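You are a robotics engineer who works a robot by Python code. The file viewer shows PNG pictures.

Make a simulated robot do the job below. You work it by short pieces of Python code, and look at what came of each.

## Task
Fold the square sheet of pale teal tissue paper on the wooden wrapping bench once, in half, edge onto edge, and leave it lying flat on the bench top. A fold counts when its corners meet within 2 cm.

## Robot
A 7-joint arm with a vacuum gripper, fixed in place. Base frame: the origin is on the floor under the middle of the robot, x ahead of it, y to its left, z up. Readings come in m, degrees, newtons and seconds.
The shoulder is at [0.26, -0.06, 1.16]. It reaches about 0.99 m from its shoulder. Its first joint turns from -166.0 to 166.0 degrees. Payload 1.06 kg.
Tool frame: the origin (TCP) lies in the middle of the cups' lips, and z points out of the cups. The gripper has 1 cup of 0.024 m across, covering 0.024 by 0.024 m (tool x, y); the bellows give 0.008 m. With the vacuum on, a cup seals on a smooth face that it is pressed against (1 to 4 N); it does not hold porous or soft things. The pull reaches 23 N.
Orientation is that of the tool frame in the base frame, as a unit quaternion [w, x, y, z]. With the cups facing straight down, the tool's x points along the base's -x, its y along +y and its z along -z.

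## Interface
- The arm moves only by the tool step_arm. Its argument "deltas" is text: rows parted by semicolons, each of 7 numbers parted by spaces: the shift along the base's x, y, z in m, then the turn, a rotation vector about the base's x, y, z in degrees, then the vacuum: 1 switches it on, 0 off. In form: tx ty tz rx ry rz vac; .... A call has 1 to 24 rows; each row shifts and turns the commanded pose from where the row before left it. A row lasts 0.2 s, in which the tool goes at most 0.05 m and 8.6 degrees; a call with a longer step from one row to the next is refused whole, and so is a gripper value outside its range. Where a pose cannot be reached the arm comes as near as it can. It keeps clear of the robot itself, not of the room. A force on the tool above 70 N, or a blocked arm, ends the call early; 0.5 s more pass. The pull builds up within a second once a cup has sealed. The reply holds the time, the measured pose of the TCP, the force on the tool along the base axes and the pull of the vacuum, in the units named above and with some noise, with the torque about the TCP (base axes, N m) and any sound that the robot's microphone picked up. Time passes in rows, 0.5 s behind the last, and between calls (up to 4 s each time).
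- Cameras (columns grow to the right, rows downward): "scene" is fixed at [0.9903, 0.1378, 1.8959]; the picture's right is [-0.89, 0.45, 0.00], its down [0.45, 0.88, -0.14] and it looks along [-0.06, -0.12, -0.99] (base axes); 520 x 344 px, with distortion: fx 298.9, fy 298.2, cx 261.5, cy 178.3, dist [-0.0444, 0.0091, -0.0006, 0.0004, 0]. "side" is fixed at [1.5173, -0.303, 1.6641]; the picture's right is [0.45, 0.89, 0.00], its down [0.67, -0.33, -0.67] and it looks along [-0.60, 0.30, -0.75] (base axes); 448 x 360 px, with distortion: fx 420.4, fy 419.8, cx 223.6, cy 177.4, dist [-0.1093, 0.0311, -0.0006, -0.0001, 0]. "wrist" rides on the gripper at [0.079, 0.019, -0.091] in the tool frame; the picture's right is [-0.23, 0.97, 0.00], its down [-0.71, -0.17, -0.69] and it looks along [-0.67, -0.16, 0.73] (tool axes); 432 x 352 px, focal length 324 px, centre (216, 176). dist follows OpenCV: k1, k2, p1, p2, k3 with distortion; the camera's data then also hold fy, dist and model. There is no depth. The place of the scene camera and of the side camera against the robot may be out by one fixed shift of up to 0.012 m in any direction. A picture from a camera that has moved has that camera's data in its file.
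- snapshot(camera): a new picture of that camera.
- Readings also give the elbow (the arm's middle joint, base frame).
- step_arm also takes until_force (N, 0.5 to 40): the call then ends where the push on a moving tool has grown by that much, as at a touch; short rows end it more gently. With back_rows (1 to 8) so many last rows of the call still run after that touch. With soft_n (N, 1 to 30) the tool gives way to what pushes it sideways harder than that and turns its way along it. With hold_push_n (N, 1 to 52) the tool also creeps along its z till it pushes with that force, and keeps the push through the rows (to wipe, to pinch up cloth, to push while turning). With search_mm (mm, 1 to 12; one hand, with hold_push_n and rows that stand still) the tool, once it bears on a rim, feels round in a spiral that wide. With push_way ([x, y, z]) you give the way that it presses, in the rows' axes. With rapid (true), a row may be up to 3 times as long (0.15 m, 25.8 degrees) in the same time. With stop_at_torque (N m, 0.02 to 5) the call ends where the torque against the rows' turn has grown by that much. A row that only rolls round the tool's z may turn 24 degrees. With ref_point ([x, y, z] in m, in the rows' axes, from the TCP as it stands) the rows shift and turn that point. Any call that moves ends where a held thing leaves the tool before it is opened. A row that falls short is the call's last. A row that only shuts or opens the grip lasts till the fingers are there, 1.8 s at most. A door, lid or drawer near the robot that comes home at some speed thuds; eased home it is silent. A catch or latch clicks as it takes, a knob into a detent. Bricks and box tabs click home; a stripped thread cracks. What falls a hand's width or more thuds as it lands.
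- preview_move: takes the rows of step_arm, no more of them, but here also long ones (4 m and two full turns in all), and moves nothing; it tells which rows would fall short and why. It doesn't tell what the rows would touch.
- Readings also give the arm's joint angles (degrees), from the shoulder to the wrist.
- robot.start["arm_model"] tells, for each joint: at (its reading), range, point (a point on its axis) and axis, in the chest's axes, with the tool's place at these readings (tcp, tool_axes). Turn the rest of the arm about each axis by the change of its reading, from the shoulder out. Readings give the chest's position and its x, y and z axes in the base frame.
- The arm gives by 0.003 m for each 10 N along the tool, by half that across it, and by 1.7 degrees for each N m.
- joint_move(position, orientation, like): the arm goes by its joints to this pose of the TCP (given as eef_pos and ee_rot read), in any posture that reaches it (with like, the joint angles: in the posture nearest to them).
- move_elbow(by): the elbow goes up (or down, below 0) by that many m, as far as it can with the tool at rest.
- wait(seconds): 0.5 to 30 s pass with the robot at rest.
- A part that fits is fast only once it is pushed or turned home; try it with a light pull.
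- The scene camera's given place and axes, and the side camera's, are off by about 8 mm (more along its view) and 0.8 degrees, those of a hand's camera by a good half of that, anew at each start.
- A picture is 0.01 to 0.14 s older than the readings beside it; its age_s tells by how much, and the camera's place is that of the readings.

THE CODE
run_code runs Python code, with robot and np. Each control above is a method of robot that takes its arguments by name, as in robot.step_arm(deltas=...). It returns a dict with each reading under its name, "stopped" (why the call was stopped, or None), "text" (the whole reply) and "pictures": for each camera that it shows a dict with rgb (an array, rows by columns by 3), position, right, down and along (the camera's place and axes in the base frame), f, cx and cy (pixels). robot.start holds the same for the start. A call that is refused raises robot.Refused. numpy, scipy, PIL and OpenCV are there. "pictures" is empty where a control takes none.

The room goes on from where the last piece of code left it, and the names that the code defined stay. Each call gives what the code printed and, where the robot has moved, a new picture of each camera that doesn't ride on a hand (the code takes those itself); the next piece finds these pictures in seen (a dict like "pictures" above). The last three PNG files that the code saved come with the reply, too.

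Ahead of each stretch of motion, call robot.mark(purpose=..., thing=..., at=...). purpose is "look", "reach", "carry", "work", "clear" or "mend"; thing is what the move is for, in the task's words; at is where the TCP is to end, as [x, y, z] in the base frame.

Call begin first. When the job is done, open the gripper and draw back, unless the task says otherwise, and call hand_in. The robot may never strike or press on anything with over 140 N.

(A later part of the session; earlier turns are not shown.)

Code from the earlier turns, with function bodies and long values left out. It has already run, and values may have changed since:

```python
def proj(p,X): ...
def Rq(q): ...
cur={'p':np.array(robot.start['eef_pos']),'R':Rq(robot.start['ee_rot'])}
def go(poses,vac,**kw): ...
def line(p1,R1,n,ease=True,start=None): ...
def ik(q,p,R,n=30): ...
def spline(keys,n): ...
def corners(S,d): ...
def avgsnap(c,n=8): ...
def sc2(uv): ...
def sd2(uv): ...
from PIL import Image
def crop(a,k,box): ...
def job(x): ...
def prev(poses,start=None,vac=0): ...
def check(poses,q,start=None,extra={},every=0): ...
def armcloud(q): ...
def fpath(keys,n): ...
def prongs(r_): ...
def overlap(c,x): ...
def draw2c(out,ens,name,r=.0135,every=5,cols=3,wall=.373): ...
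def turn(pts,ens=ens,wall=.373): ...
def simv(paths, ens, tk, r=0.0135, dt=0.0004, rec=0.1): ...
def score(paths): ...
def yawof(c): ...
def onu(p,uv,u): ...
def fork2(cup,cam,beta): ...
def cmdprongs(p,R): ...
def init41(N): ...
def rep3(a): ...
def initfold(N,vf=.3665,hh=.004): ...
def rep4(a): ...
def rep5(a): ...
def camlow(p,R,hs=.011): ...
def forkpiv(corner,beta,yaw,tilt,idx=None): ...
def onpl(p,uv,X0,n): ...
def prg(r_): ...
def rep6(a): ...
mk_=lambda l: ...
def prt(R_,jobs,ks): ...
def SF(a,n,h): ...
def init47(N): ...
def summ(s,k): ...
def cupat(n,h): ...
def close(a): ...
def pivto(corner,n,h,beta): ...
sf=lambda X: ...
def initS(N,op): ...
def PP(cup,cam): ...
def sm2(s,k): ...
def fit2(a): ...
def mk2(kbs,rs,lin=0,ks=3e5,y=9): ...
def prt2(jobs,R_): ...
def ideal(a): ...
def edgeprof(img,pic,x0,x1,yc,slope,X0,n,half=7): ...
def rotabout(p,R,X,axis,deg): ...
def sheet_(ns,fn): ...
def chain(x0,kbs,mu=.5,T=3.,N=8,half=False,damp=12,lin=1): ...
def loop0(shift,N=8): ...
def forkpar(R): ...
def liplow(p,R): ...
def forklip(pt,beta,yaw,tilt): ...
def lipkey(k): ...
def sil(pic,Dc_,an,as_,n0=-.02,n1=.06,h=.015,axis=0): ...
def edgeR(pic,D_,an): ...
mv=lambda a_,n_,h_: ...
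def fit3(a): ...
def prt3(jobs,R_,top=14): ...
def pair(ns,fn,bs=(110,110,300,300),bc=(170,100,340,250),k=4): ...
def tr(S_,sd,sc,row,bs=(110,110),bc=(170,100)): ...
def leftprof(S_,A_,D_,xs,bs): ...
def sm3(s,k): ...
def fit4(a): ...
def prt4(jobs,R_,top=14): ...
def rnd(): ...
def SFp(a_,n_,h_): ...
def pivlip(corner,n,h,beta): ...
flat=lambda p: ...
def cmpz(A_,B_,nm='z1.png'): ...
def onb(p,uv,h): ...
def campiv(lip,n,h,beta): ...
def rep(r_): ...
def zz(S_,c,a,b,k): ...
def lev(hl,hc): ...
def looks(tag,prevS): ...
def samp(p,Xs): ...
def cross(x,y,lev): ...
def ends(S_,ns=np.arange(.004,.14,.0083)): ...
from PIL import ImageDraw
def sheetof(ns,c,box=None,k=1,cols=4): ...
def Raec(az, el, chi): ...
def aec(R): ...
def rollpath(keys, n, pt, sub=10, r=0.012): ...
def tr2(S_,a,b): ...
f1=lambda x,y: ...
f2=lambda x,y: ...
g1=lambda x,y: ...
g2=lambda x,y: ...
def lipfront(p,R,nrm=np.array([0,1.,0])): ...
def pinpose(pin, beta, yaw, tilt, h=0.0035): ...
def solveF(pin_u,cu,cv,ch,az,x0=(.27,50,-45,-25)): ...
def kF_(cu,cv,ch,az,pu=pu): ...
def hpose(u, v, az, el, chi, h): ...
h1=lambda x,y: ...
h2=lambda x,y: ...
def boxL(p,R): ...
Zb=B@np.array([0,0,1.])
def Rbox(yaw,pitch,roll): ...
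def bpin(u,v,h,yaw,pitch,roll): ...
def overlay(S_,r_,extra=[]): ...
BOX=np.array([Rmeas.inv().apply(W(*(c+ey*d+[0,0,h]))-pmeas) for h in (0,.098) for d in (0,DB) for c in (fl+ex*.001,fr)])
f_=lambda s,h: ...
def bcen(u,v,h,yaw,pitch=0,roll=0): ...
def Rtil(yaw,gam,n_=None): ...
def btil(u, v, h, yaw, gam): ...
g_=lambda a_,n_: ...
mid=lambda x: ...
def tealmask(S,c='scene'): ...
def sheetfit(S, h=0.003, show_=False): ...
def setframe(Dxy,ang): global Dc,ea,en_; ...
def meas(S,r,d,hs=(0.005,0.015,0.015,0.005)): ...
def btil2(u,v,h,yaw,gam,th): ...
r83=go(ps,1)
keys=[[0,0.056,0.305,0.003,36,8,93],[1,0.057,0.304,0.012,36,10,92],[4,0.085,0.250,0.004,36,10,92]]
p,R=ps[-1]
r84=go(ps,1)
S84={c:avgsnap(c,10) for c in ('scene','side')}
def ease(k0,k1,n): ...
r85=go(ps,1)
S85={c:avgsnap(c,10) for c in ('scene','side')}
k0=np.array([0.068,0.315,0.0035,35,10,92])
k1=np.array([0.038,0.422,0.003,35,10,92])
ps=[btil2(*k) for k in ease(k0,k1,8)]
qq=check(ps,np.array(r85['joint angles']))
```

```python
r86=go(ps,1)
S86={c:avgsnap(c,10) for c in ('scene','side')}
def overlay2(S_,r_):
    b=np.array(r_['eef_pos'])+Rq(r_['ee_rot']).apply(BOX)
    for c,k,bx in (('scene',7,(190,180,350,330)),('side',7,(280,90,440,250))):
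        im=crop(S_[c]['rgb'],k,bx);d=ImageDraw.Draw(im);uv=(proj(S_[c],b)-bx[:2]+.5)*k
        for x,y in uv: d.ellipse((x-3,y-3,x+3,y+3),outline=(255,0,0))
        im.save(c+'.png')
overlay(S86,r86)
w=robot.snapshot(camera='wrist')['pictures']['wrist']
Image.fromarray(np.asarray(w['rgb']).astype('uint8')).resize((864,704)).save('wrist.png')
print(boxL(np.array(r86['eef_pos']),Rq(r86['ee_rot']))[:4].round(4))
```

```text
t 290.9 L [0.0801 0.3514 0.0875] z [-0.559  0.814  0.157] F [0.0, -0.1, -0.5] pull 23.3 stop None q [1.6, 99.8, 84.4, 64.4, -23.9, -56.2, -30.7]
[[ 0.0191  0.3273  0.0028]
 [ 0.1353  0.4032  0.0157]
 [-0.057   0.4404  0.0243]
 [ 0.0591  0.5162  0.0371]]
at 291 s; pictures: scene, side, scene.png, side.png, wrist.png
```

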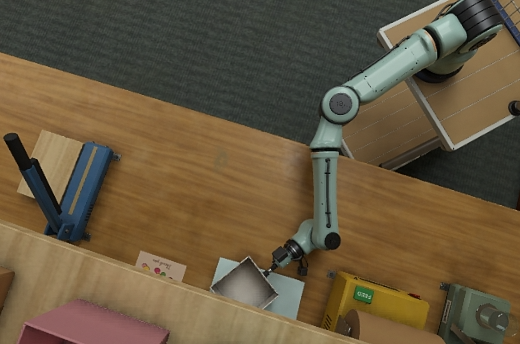

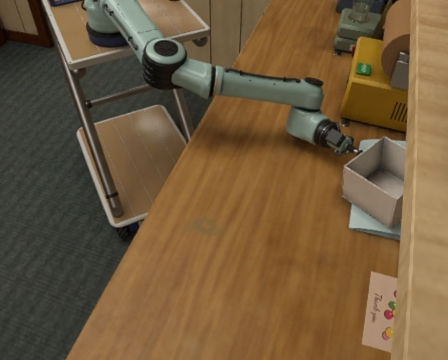

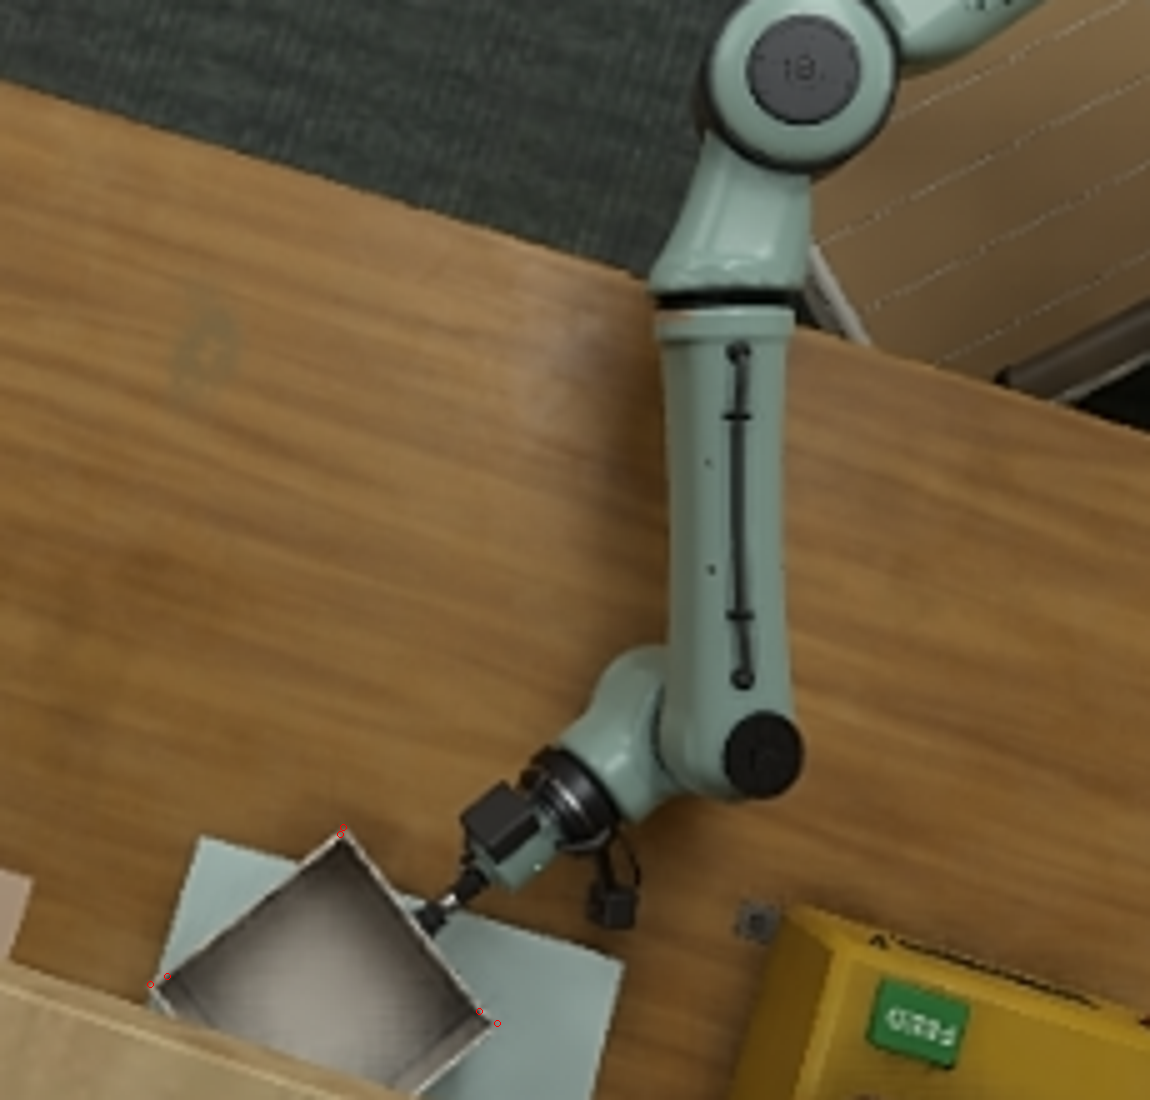

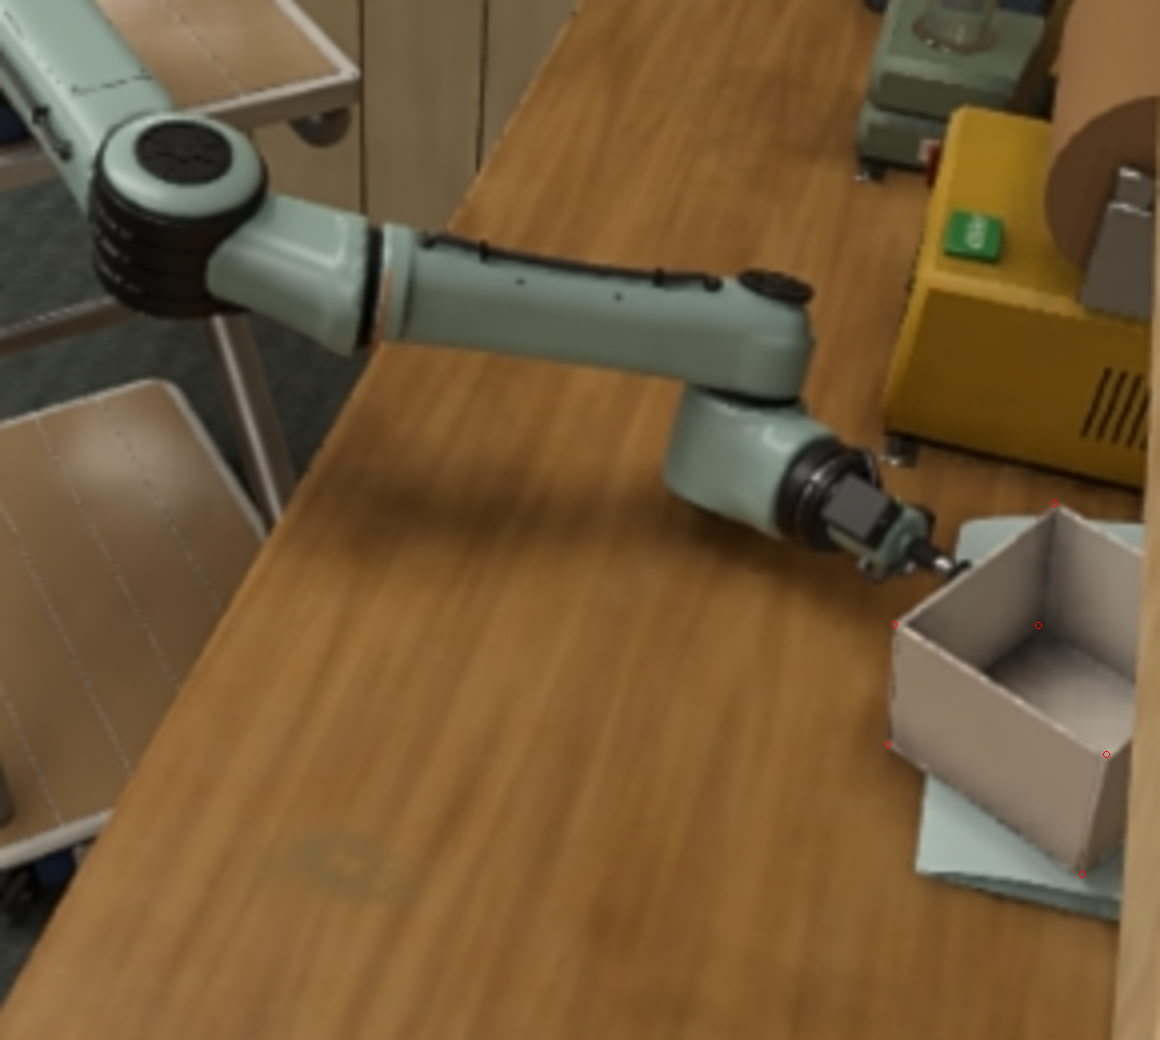

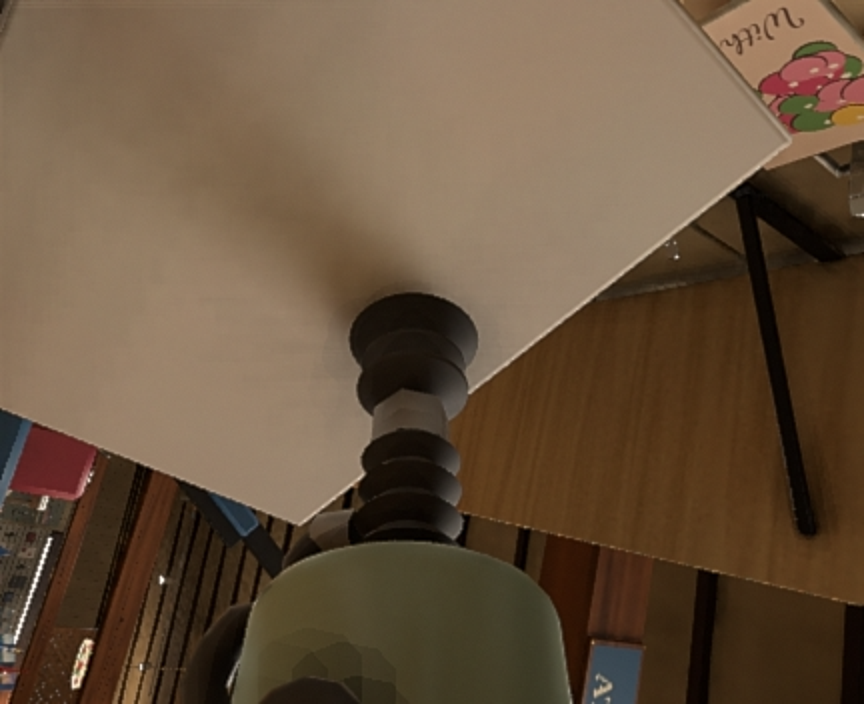

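```python
def meas2(S,r,fl,fr,h=0.005):
    a_,b_=onb(S['scene'],sc2(fl),h),onb(S['scene'],sc2(fr),h);ang=np.degrees(np.arctan2(*(b_-a_)[[1,0]]));t=np.radians(ang);m=(a_+b_)/2
    setframe(m[:2]-0.14*np.array([np.cos(t),np.sin(t)])+0.14*np.array([-np.sin(t),np.cos(t)]),ang)
    print('fl',a_.round(4),'fr',b_.round(4),'angle %.1f'%ang,'mid',m.round(4),'len %.4f'%np.linalg.norm(b_-a_))
    if r is not None:
        p,R=np.array(r['eef_pos']),Rq(r['ee_rot']);b=boxL(p,R)[:4]
        print('box centre',b.mean(0).round(4),'in sheet',sf(b.mean(0)),'corners',[sf(x).tolist() for x in b]);print('cam',[sf(x).tolist() for x in camlow(p,R)])
meas2(S86,r86,(201,836),(624,963))
def cl(k,q):
    p,R=btil2(*k);qq=q
    for pp,RR in line(p,R,6,False): qq=ik(qq,pp,RR,6)
    b=boxL(p,R)[:4]
    print(k,'corners',[sf(x).round(3).tolist() for x in b],'cam',sf(camlow(p,R)[0]).round(3),'wrist %.3f'%(armcloud(qq)['wrist'][0][:,2].min()-armcloud(qq)['wrist'][1]),'vmax %.3f'%b[:,1].max())
q=np.array(r86['joint angles'])
for k in [(0.04,0.421,0.010,35,10,92),(0.08,0.40,0.008,30,9,92),(0.08,0.40,0.010,20,6,90),(0.08,0.40,0.012,10,4,90),(0.08,0.40,0.013,0,3,90),(0.08,0.40,0.001,0,0,90)]: cl(k,q)
```

```text
fl [-0.0655  0.3555  0.005 ] fr [0.2159 0.3497 0.005 ] angle -1.2 mid [0.0752 0.3526 0.005 ] len 0.2815
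box centre [0.0391 0.4218 0.02  ] in sheet [0.1025 0.0684 0.02  ] corners [[0.0845, -0.0264, 0.0028], [0.199, 0.0518, 0.0157], [0.006, 0.085, 0.0243], [0.1205, 0.1633, 0.0371]]
cam [[0.2629, -0.0264, 0.0027], [0.2618, -0.0473, 0.0094], [0.2445, -0.0219, 0.0137]]
(0.04, 0.421, 0.01, 35, 10, 92) corners [[0.085, -0.027, 0.01], [0.2, 0.051, 0.023], [0.007, 0.084, 0.03], [0.122, 0.163, 0.043]] cam [ 0.264 -0.028  0.011] wrist 0.019 vmax 0.516
(0.08, 0.4, 0.008, 30, 9, 92) corners [[0.117, -0.046, 0.008], [0.238, 0.022, 0.018], [0.049, 0.073, 0.027], [0.17, 0.141, 0.037]] cam [ 0.295 -0.061  0.007] wrist 0.018 vmax 0.493
(0.08, 0.4, 0.01, 20, 6, 90) corners [[0.102, -0.04, 0.01], [0.233, 0.006, 0.015], [0.055, 0.089, 0.023], [0.186, 0.136, 0.028]] cam [ 0.274 -0.087  0.008] wrist 0.024 vmax 0.487
(0.08, 0.4, 0.012, 10, 4, 90) corners [[0.087, -0.032, 0.012], [0.224, -0.009, 0.014], [0.064, 0.104, 0.021], [0.201, 0.127, 0.023]] cam [ 0.248 -0.107  0.009] wrist 0.029 vmax 0.478
(0.08, 0.4, 0.013, 0, 3, 90) corners [[0.074, -0.021, 0.013], [0.213, -0.022, 0.013], [0.074, 0.117, 0.02], [0.214, 0.116, 0.02]] cam [ 0.22  -0.123  0.01 ] wrist 0.030 vmax 0.471
(0.08, 0.4, 0.001, 0, 0, 90) corners [[0.074, -0.021, 0.001], [0.213, -0.022, 0.002], [0.074, 0.117, 0.001], [0.214, 0.116, 0.001]] cam [ 0.22  -0.123  0.004] wrist 0.030 vmax 0.471
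at 291 s; pictures: none, as the robot has not moved
```

```python
keys=[[0,0.038,0.422,0.003,35,10,92],[1.5,0.043,0.420,0.011,33,9.5,92],[5.5,0.076,0.405,0.010,18,6,91],[10,0.085,0.400,0.012,0,3.5,91]]
ps=[btil2(*k) for k in spline(keys,10)]
qq=check(ps,np.array(r86['joint angles']))
print([round(float(camlow(*x)[0][2]),4) for x in ps],[round(float(boxL(*x)[:,1].max()),3) for x in ps])
print(prev(ps,vac=1)['text'])
robot.mark(purpose='carry',thing='white box: square it up over the folded tissue paper',at=[float(x) for x in ps[-1][0]])
r87=go(ps,1)
S87={c:avgsnap(c,10) for c in ('scene','side')}
overlay(S87,r87)
print(boxL(np.array(r87['eef_pos']),Rq(r87['ee_rot']))[:4].round(4))
```

```text
step 0.008 4.4 margin 18 dq 7 err 0.0000 {'bench': (0.006, 'cam', 5), 'cart': (0.108, 'upper', 9), 'box': (0.015, 'tool', 0), 'disp': (0.074, 'cam', 3), 'shelf': (0.155, 'fend', 0)} 
   q [ 16 100  85  75 -46 -18 -16] elbow [ 0.07 -0.24  0.19] wrist [0.082 0.128 0.079] fore-end [0.124 0.124 0.133]
[0.0101, 0.0105, 0.0091, 0.0078, 0.0068, 0.0063, 0.0063, 0.0066, 0.0072, 0.0082] [0.515, 0.512, 0.507, 0.5, 0.493, 0.488, 0.483, 0.478, 0.472, 0.471]
every row is in reach
t 293.5 L [0.085  0.3244 0.0906] z [0.016 0.997 0.071] F [-0.5, 0.3, -0.9] pull 23.1 stop None q [16.0, 99.7, 84.4, 75.5, -46.3, -18.9, -15.1]
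[[0.0133 0.3323 0.0114]
 [0.1526 0.3289 0.0112]
 [0.0166 0.47   0.0209]
 [0.1559 0.4666 0.0207]]
at 294 s; pictures: scene, side, scene.png, side.png
```

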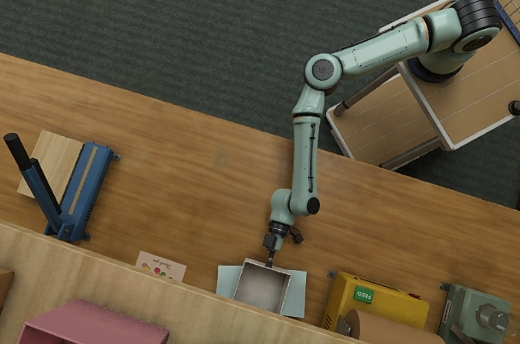

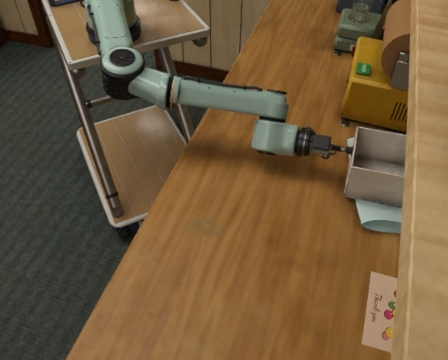

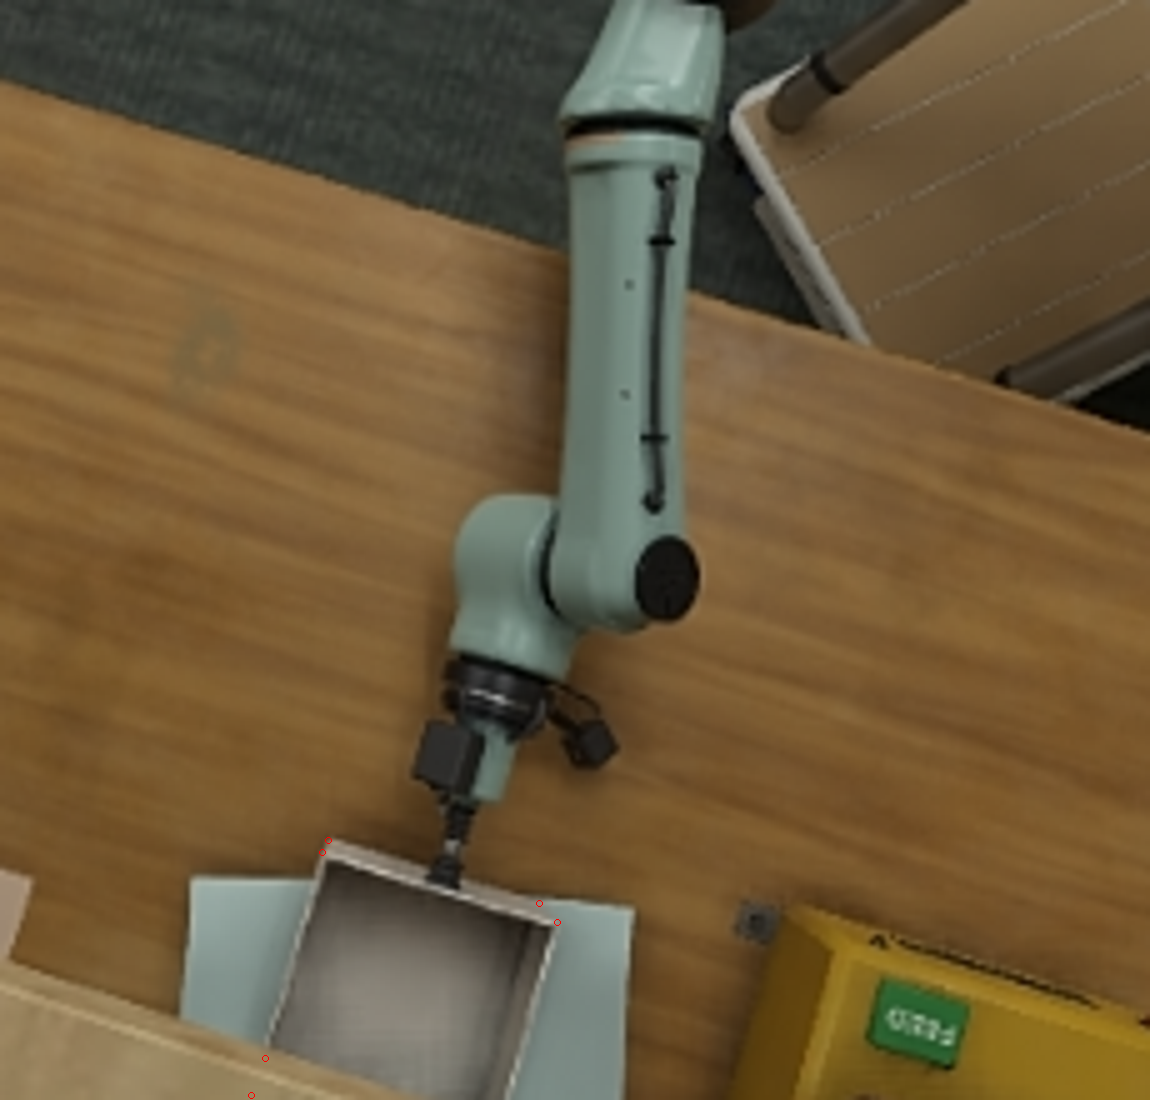

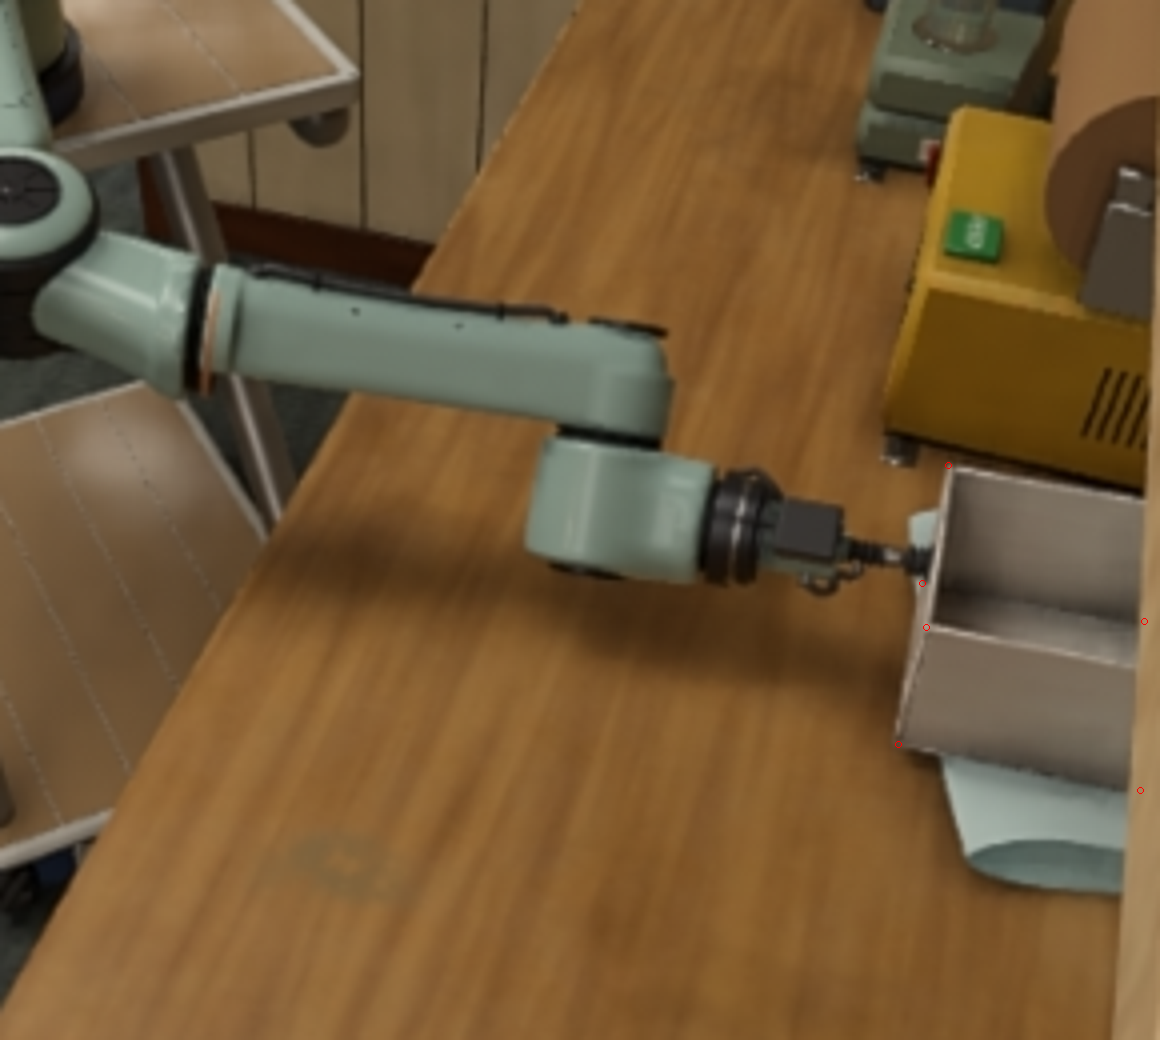

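```python
meas2(S87,r87,(191,878),(634,910),h=0.012)
S87={c:avgsnap(c,20) for c in ('scene','side')}
Image.fromarray(zz(S87,'side',(860,680),(1160,930),14)).save('z1.png')
Image.fromarray(zz(S87,'scene',(140,800),(700,1200),10)).save('z2.png')
c=corners(S87,{'fl':((191,878),(966,858))})
for px in [(966,858),(1000,843),(1060,841),(1118,848),(1000,882),(1060,889),(1118,891)]:
    print(px,[sf(onb(S87['side'],sd2(px),h)).tolist() for h in (0,0.015,0.03)])
```

```text
fl [-0.0626  0.3812  0.012 ] fr [0.2111 0.3152 0.012 ] angle -13.6 mid [0.0742 0.3482 0.012 ] len 0.2816
box centre [0.0846 0.3995 0.0161] in sheet [0.1381 0.0522 0.0161] corners [[0.0845, -0.0297, 0.0114], [0.2207, -0.0004, 0.0112], [0.0555, 0.1048, 0.0209], [0.1917, 0.1342, 0.0207]]
cam [[0.2493, -0.098, 0.0064], [0.2409, -0.1161, 0.0157], [0.2347, -0.0856, 0.0173]]
fl [-0.062   0.3793  0.019 ] [0.0005 0.0005]
(966, 858) [[0.0144, 0.0045, 0.0], [0.0032, -0.0008, 0.015], [-0.0079, -0.0061, 0.03]]
(1000, 843) [[0.0266, 0.0255, 0.0], [0.0152, 0.0198, 0.015], [0.0038, 0.0141, 0.03]]
(1060, 841) [[0.0311, 0.0607, 0.0], [0.0196, 0.0543, 0.015], [0.0081, 0.0479, 0.03]]
(1118, 848) [[0.029, 0.0939, 0.0], [0.0175, 0.0868, 0.015], [0.0061, 0.0798, 0.03]]
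(1000, 882) [[-0.0005, 0.0218, 0.0], [-0.0114, 0.0161, 0.015], [-0.0222, 0.0105, 0.03]]
(1060, 889) [[-0.0024, 0.0553, 0.0], [-0.0132, 0.049, 0.015], [-0.0241, 0.0427, 0.03]]
(1118, 891) [[-0.001, 0.0884, 0.0], [-0.0119, 0.0814, 0.015], [-0.0227, 0.0745, 0.03]]
at 294 s; pictures: z1.png, z2.png
```

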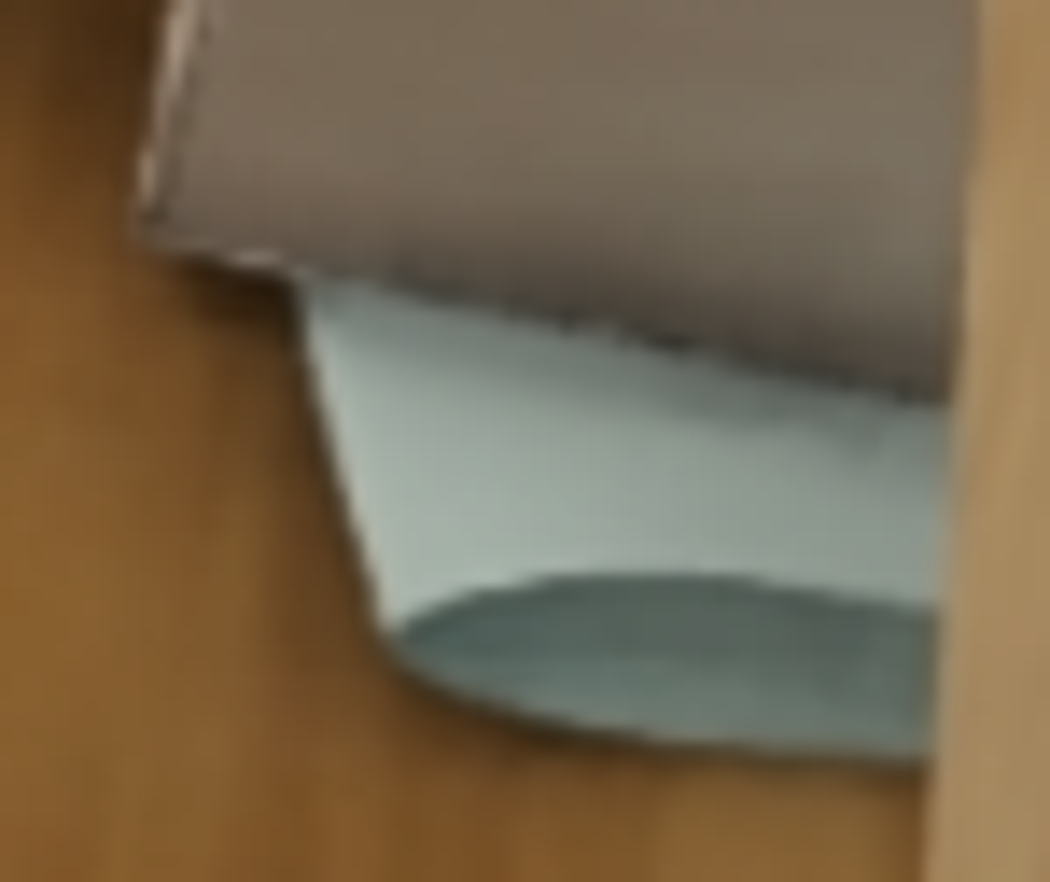

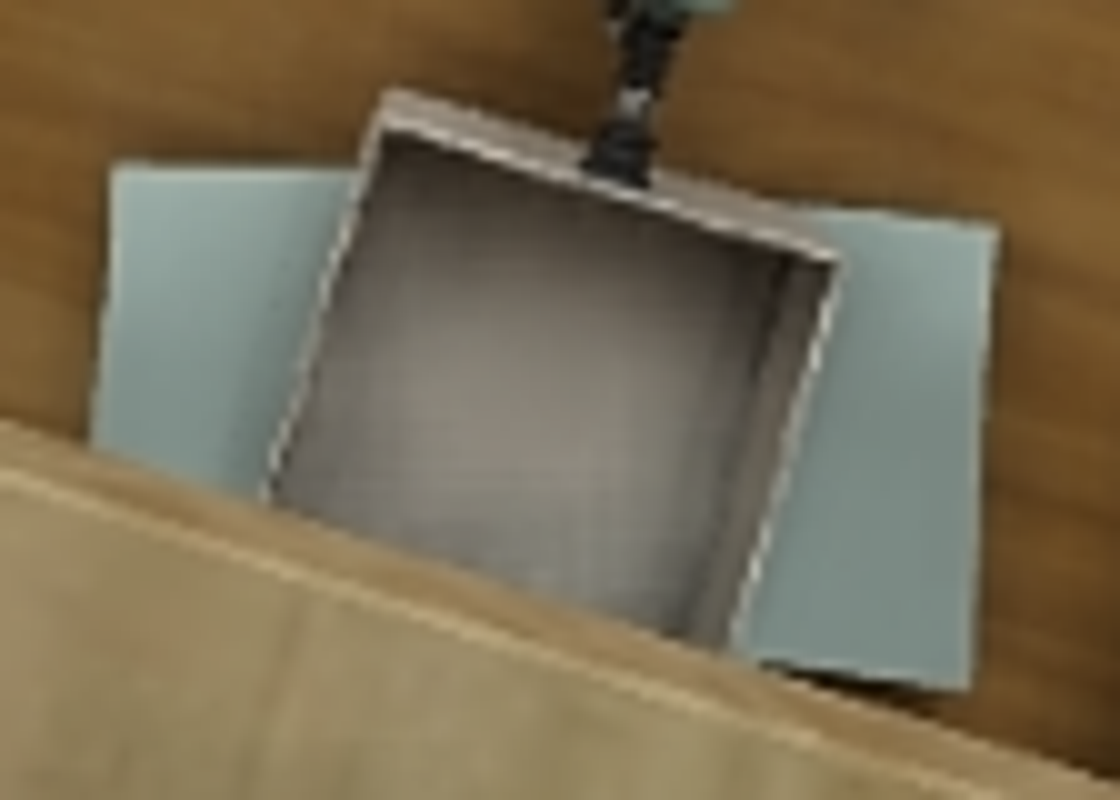

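```python
k0=np.array([0.085,0.400,0.012,0,3.5,91]);k1=np.array([0.085,0.398,0.0025,0,0,91])
ps=[btil2(*k) for k in ease(k0,k1,5)]
qq=check(ps,np.array(r87['joint angles']))
robot.mark(purpose='carry',thing='white box: set it down on the folded tissue paper',at=[float(x) for x in ps[-1][0]])
r88=go(ps,1)
S88={c:avgsnap(c,16) for c in ('scene','side')}
Image.fromarray(zz(S88,'side',(860,440),(1160,930),8)).save('z1.png')
Image.fromarray(zz(S88,'scene',(140,800),(700,1200),10)).save('z2.png')
print(boxL(np.array(r88['eef_pos']),Rq(r88['ee_rot']))[:4].round(4))
```

```text
step 0.002 0.9 margin 19 dq 1 err 0.0000 {'bench': (0.006, 'cam', 2), 'cart': (0.109, 'upper', 0), 'box': (0.043, 'tool', 4), 'disp': (0.131, 'cam', 0), 'shelf': (0.164, 'ej', 0)} 
   q [ 15  97  81  74 -41 -17 -15] elbow [ 0.07 -0.23  0.21] wrist [0.082 0.13  0.083] fore-end [0.124 0.13  0.136]
t 295.0 L [0.0851 0.3277 0.0806] z [0.01  1.    0.008] F [-1.5, 0.8, -0.4] pull 23.3 stop None q [14.8, 96.7, 80.8, 74.0, -40.5, -18.2, -15.8]
[[0.0135 0.3302 0.001 ]
 [0.1528 0.3276 0.0012]
 [0.0161 0.4682 0.0017]
 [0.1555 0.4656 0.002 ]]
at 295 s; pictures: scene, side, z1.png, z2.png
```

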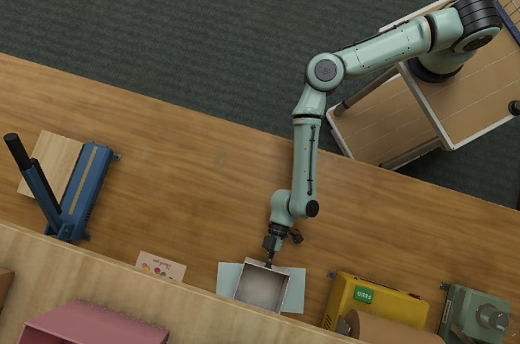

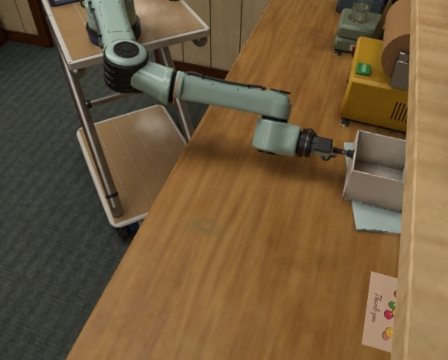

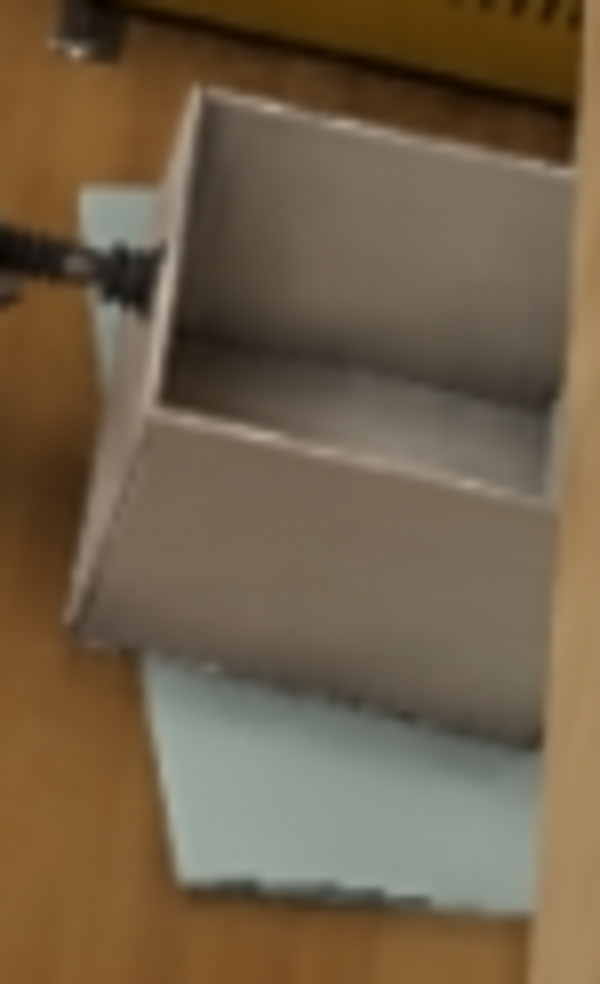

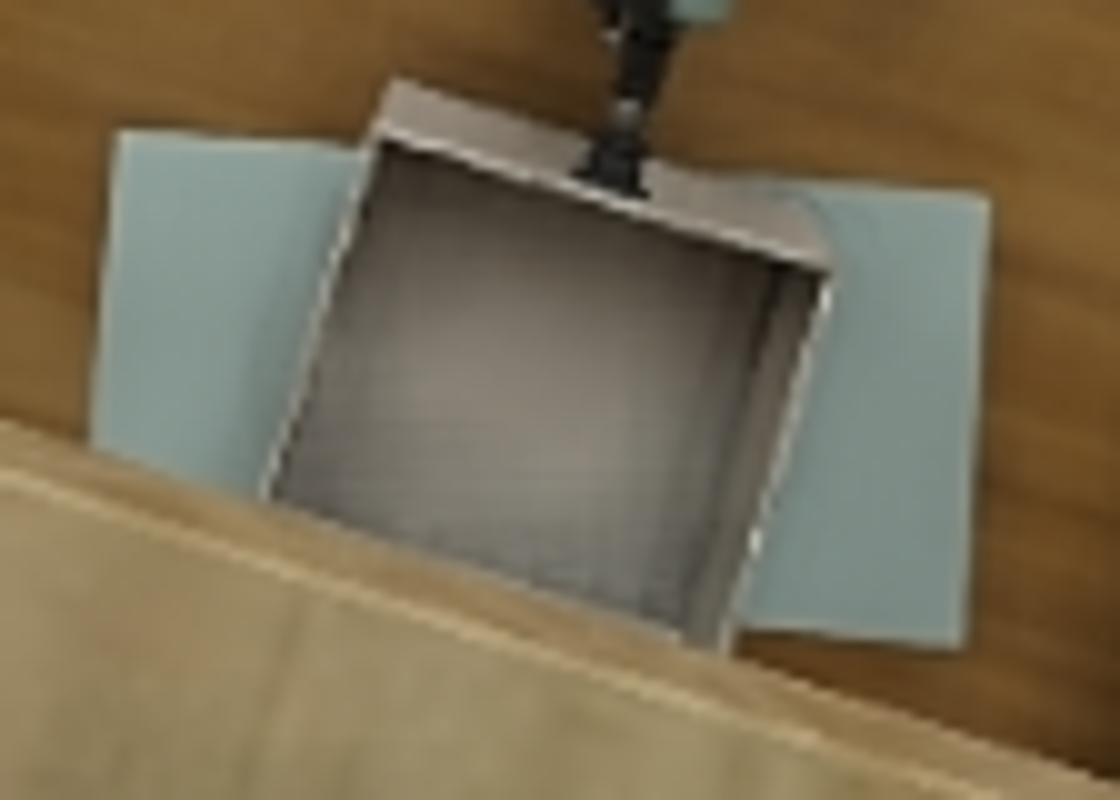

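```python
meas2(S88,r88,(140+118/2,800+131/2),(140+989/2,800+199/2),h=0.002)
p0,R0_=cur['p'].copy(),cur['R']
zt=R0_.apply([0,0,1.])
kk=spline([[0,0,0],[2,0.012,0.001],[8,0.11,0.05]],8)
ps=[(p0,R0_)]*3+[(p0-zt*a+Zb*b,R0_) for a,b in kk]
qq=check(ps,np.array(r88['joint angles']))
print(prev(ps,vac=0)['text'])
robot.mark(purpose='clear',thing='white box on the folded tissue paper',at=[float(x) for x in ps[-1][0]])
r89=go(ps,0)
S89={c:avgsnap(c,16) for c in ('scene','side')}
Image.fromarray(zz(S89,'side',(860,440),(1160,930),8)).save('z1.png')
Image.fromarray(zz(S89,'scene',(140,800),(700,1200),10)).save('z2.png')
w=robot.snapshot(camera='wrist')['pictures']['wrist']
Image.fromarray(np.asarray(w['rgb']).astype('uint8')).resize((864,704)).save('wrist.png')
print(r89['text'])
```

```text
fl [-0.0611  0.3741  0.002 ] fr [0.2114 0.3101 0.002 ] angle -13.2 mid [0.0752 0.3421 0.002 ] len 0.2800
box centre [0.0845 0.3979 0.0015] in sheet [0.1363 0.0565 0.0015] corners [[0.0827, -0.0256, 0.001], [0.2189, 0.0036, 0.0012], [0.0537, 0.1093, 0.0017], [0.1899, 0.1385, 0.002]]
cam [[0.2475, -0.0941, 0.0029], [0.2328, -0.0811, 0.0128], [0.2389, -0.1116, 0.0131]]
step 0.026 0.0 margin 21 dq 5 err 0.0000 {'bench': (0.006, 'cam', 0), 'cart': (0.114, 'upper', 0), 'box': (0.043, 'tool', 0), 'disp': (0.131, 'cam', 0), 'shelf': (0.167, 'ej', 0)} 
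   q [ 30  86  76  98 -29 -26 -20] elbow [ 0.02 -0.32  0.28] wrist [0.08  0.02  0.132] fore-end [0.117 0.02  0.189]
every row is in reach
t 298.1 L [0.084  0.2181 0.1325] z [0.012 1.    0.006] F [0.5, 0.7, 0.4] pull 0.1 stop None q [30.3, 87.0, 77.1, 99.1, -28.4, -26.3, -21.6]
time: 298.1
eef_pos: [0.9721, 0.1988, 1.0333]
ee_rot: [0.536, -0.057, 0.703, 0.465]
contact_force: [0.5, 0.7, 0.4]
torque: [-0.01, 0.0, -0.02]
pull: 0.1
joint angles: [30.3, 87.0, 77.1, 99.1, -28.4, -26.3, -21.6]
elbow: [0.6375, -0.2343, 1.1718]
joints allow a turn about the tool's z of: [330.0, -300.0]
chest position: [0.2614, -0.0005, 1.1595]
chest axes: [[1.0, 0.0002, -0.0013], [-0.0002, 1.0, 0.0003], [0.0013, -0.0003, 1.0]]
at 298 s; pictures: scene, side, z1.png, z2.png, wrist.png
```

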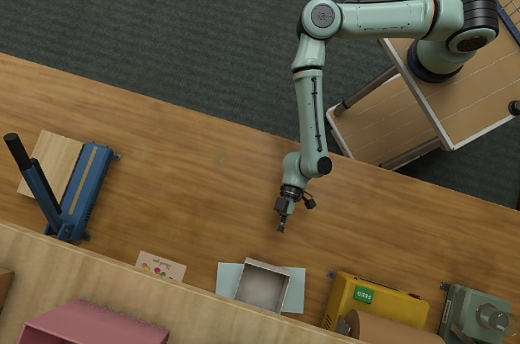

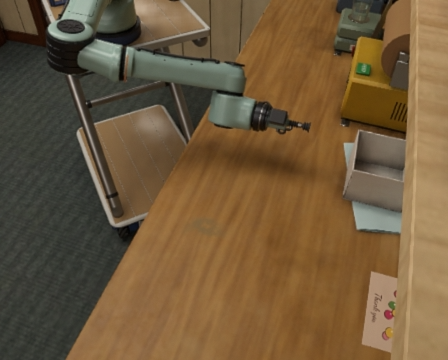

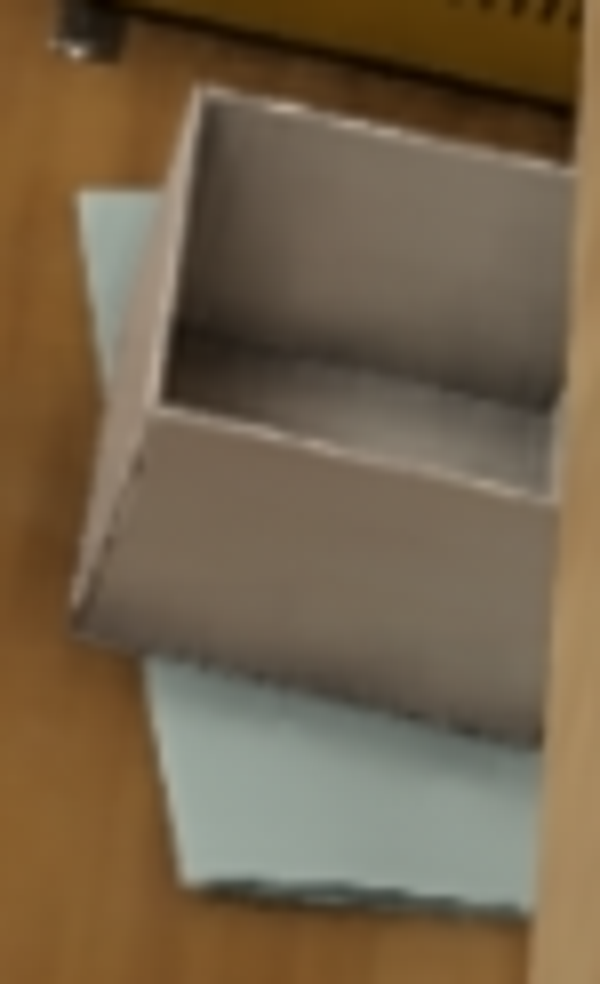

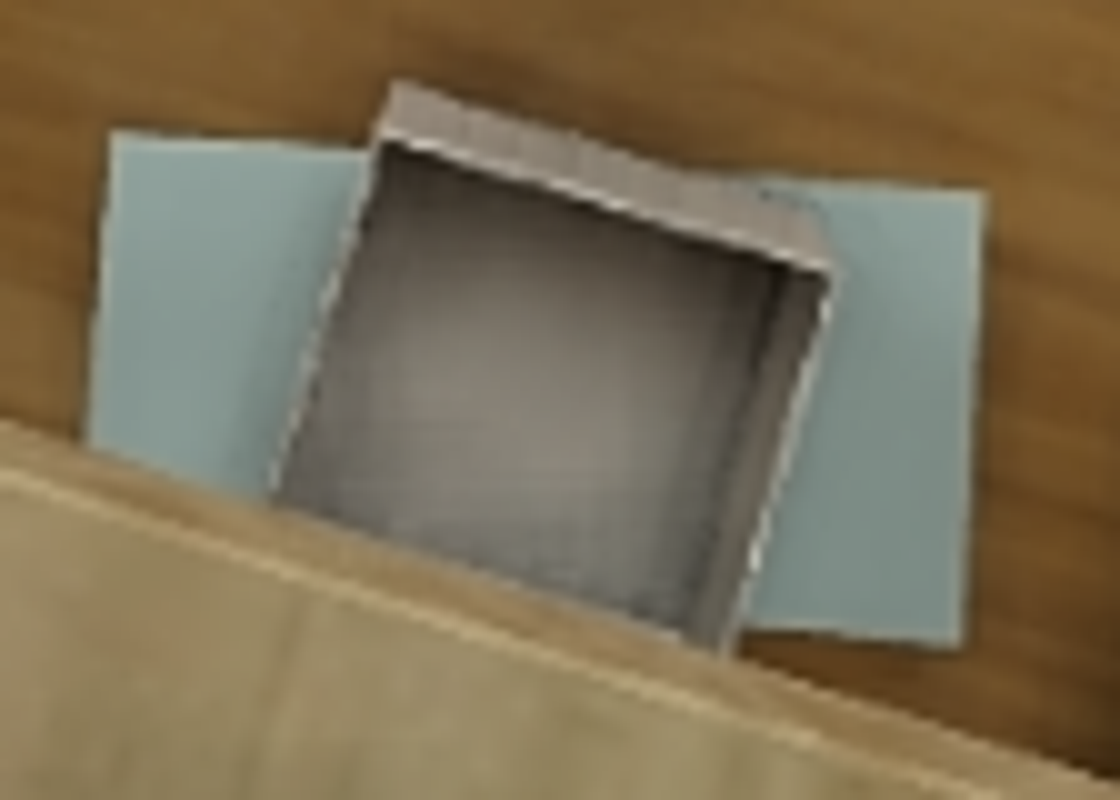

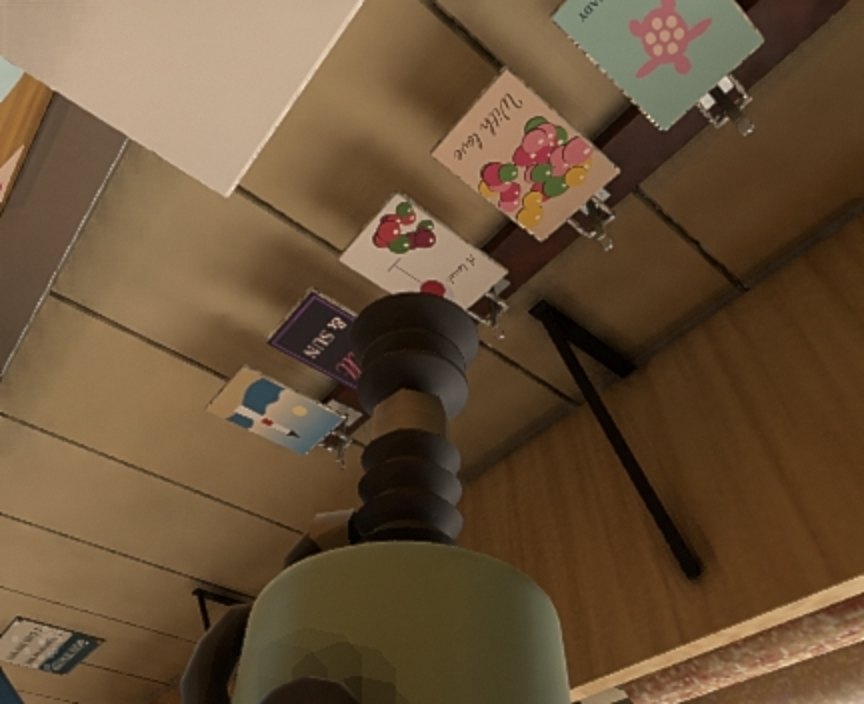

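```python
rw=robot.wait(seconds=5)
S90={c:avgsnap(c,16) for c in ('scene','side')}
def dif(Sa,Sb):
    d=np.asarray(Sb['scene']['rgb'],float)-np.asarray(Sa['scene']['rgb'],float)
    Image.fromarray(np.clip(128+3*d,0,255).astype('uint8')[245:330,205:320]).resize((1150,850),Image.BICUBIC).save('d.png')
dif(S89,S90)
Image.fromarray(zz(S90,'side',(860,440),(1160,930),8)).save('z1.png')
Image.fromarray(zz(S90,'scene',(140,800),(700,1200),10)).save('z2.png')
```

```text
at 303 s; pictures: scene, side, d.png, z1.png, z2.png
```

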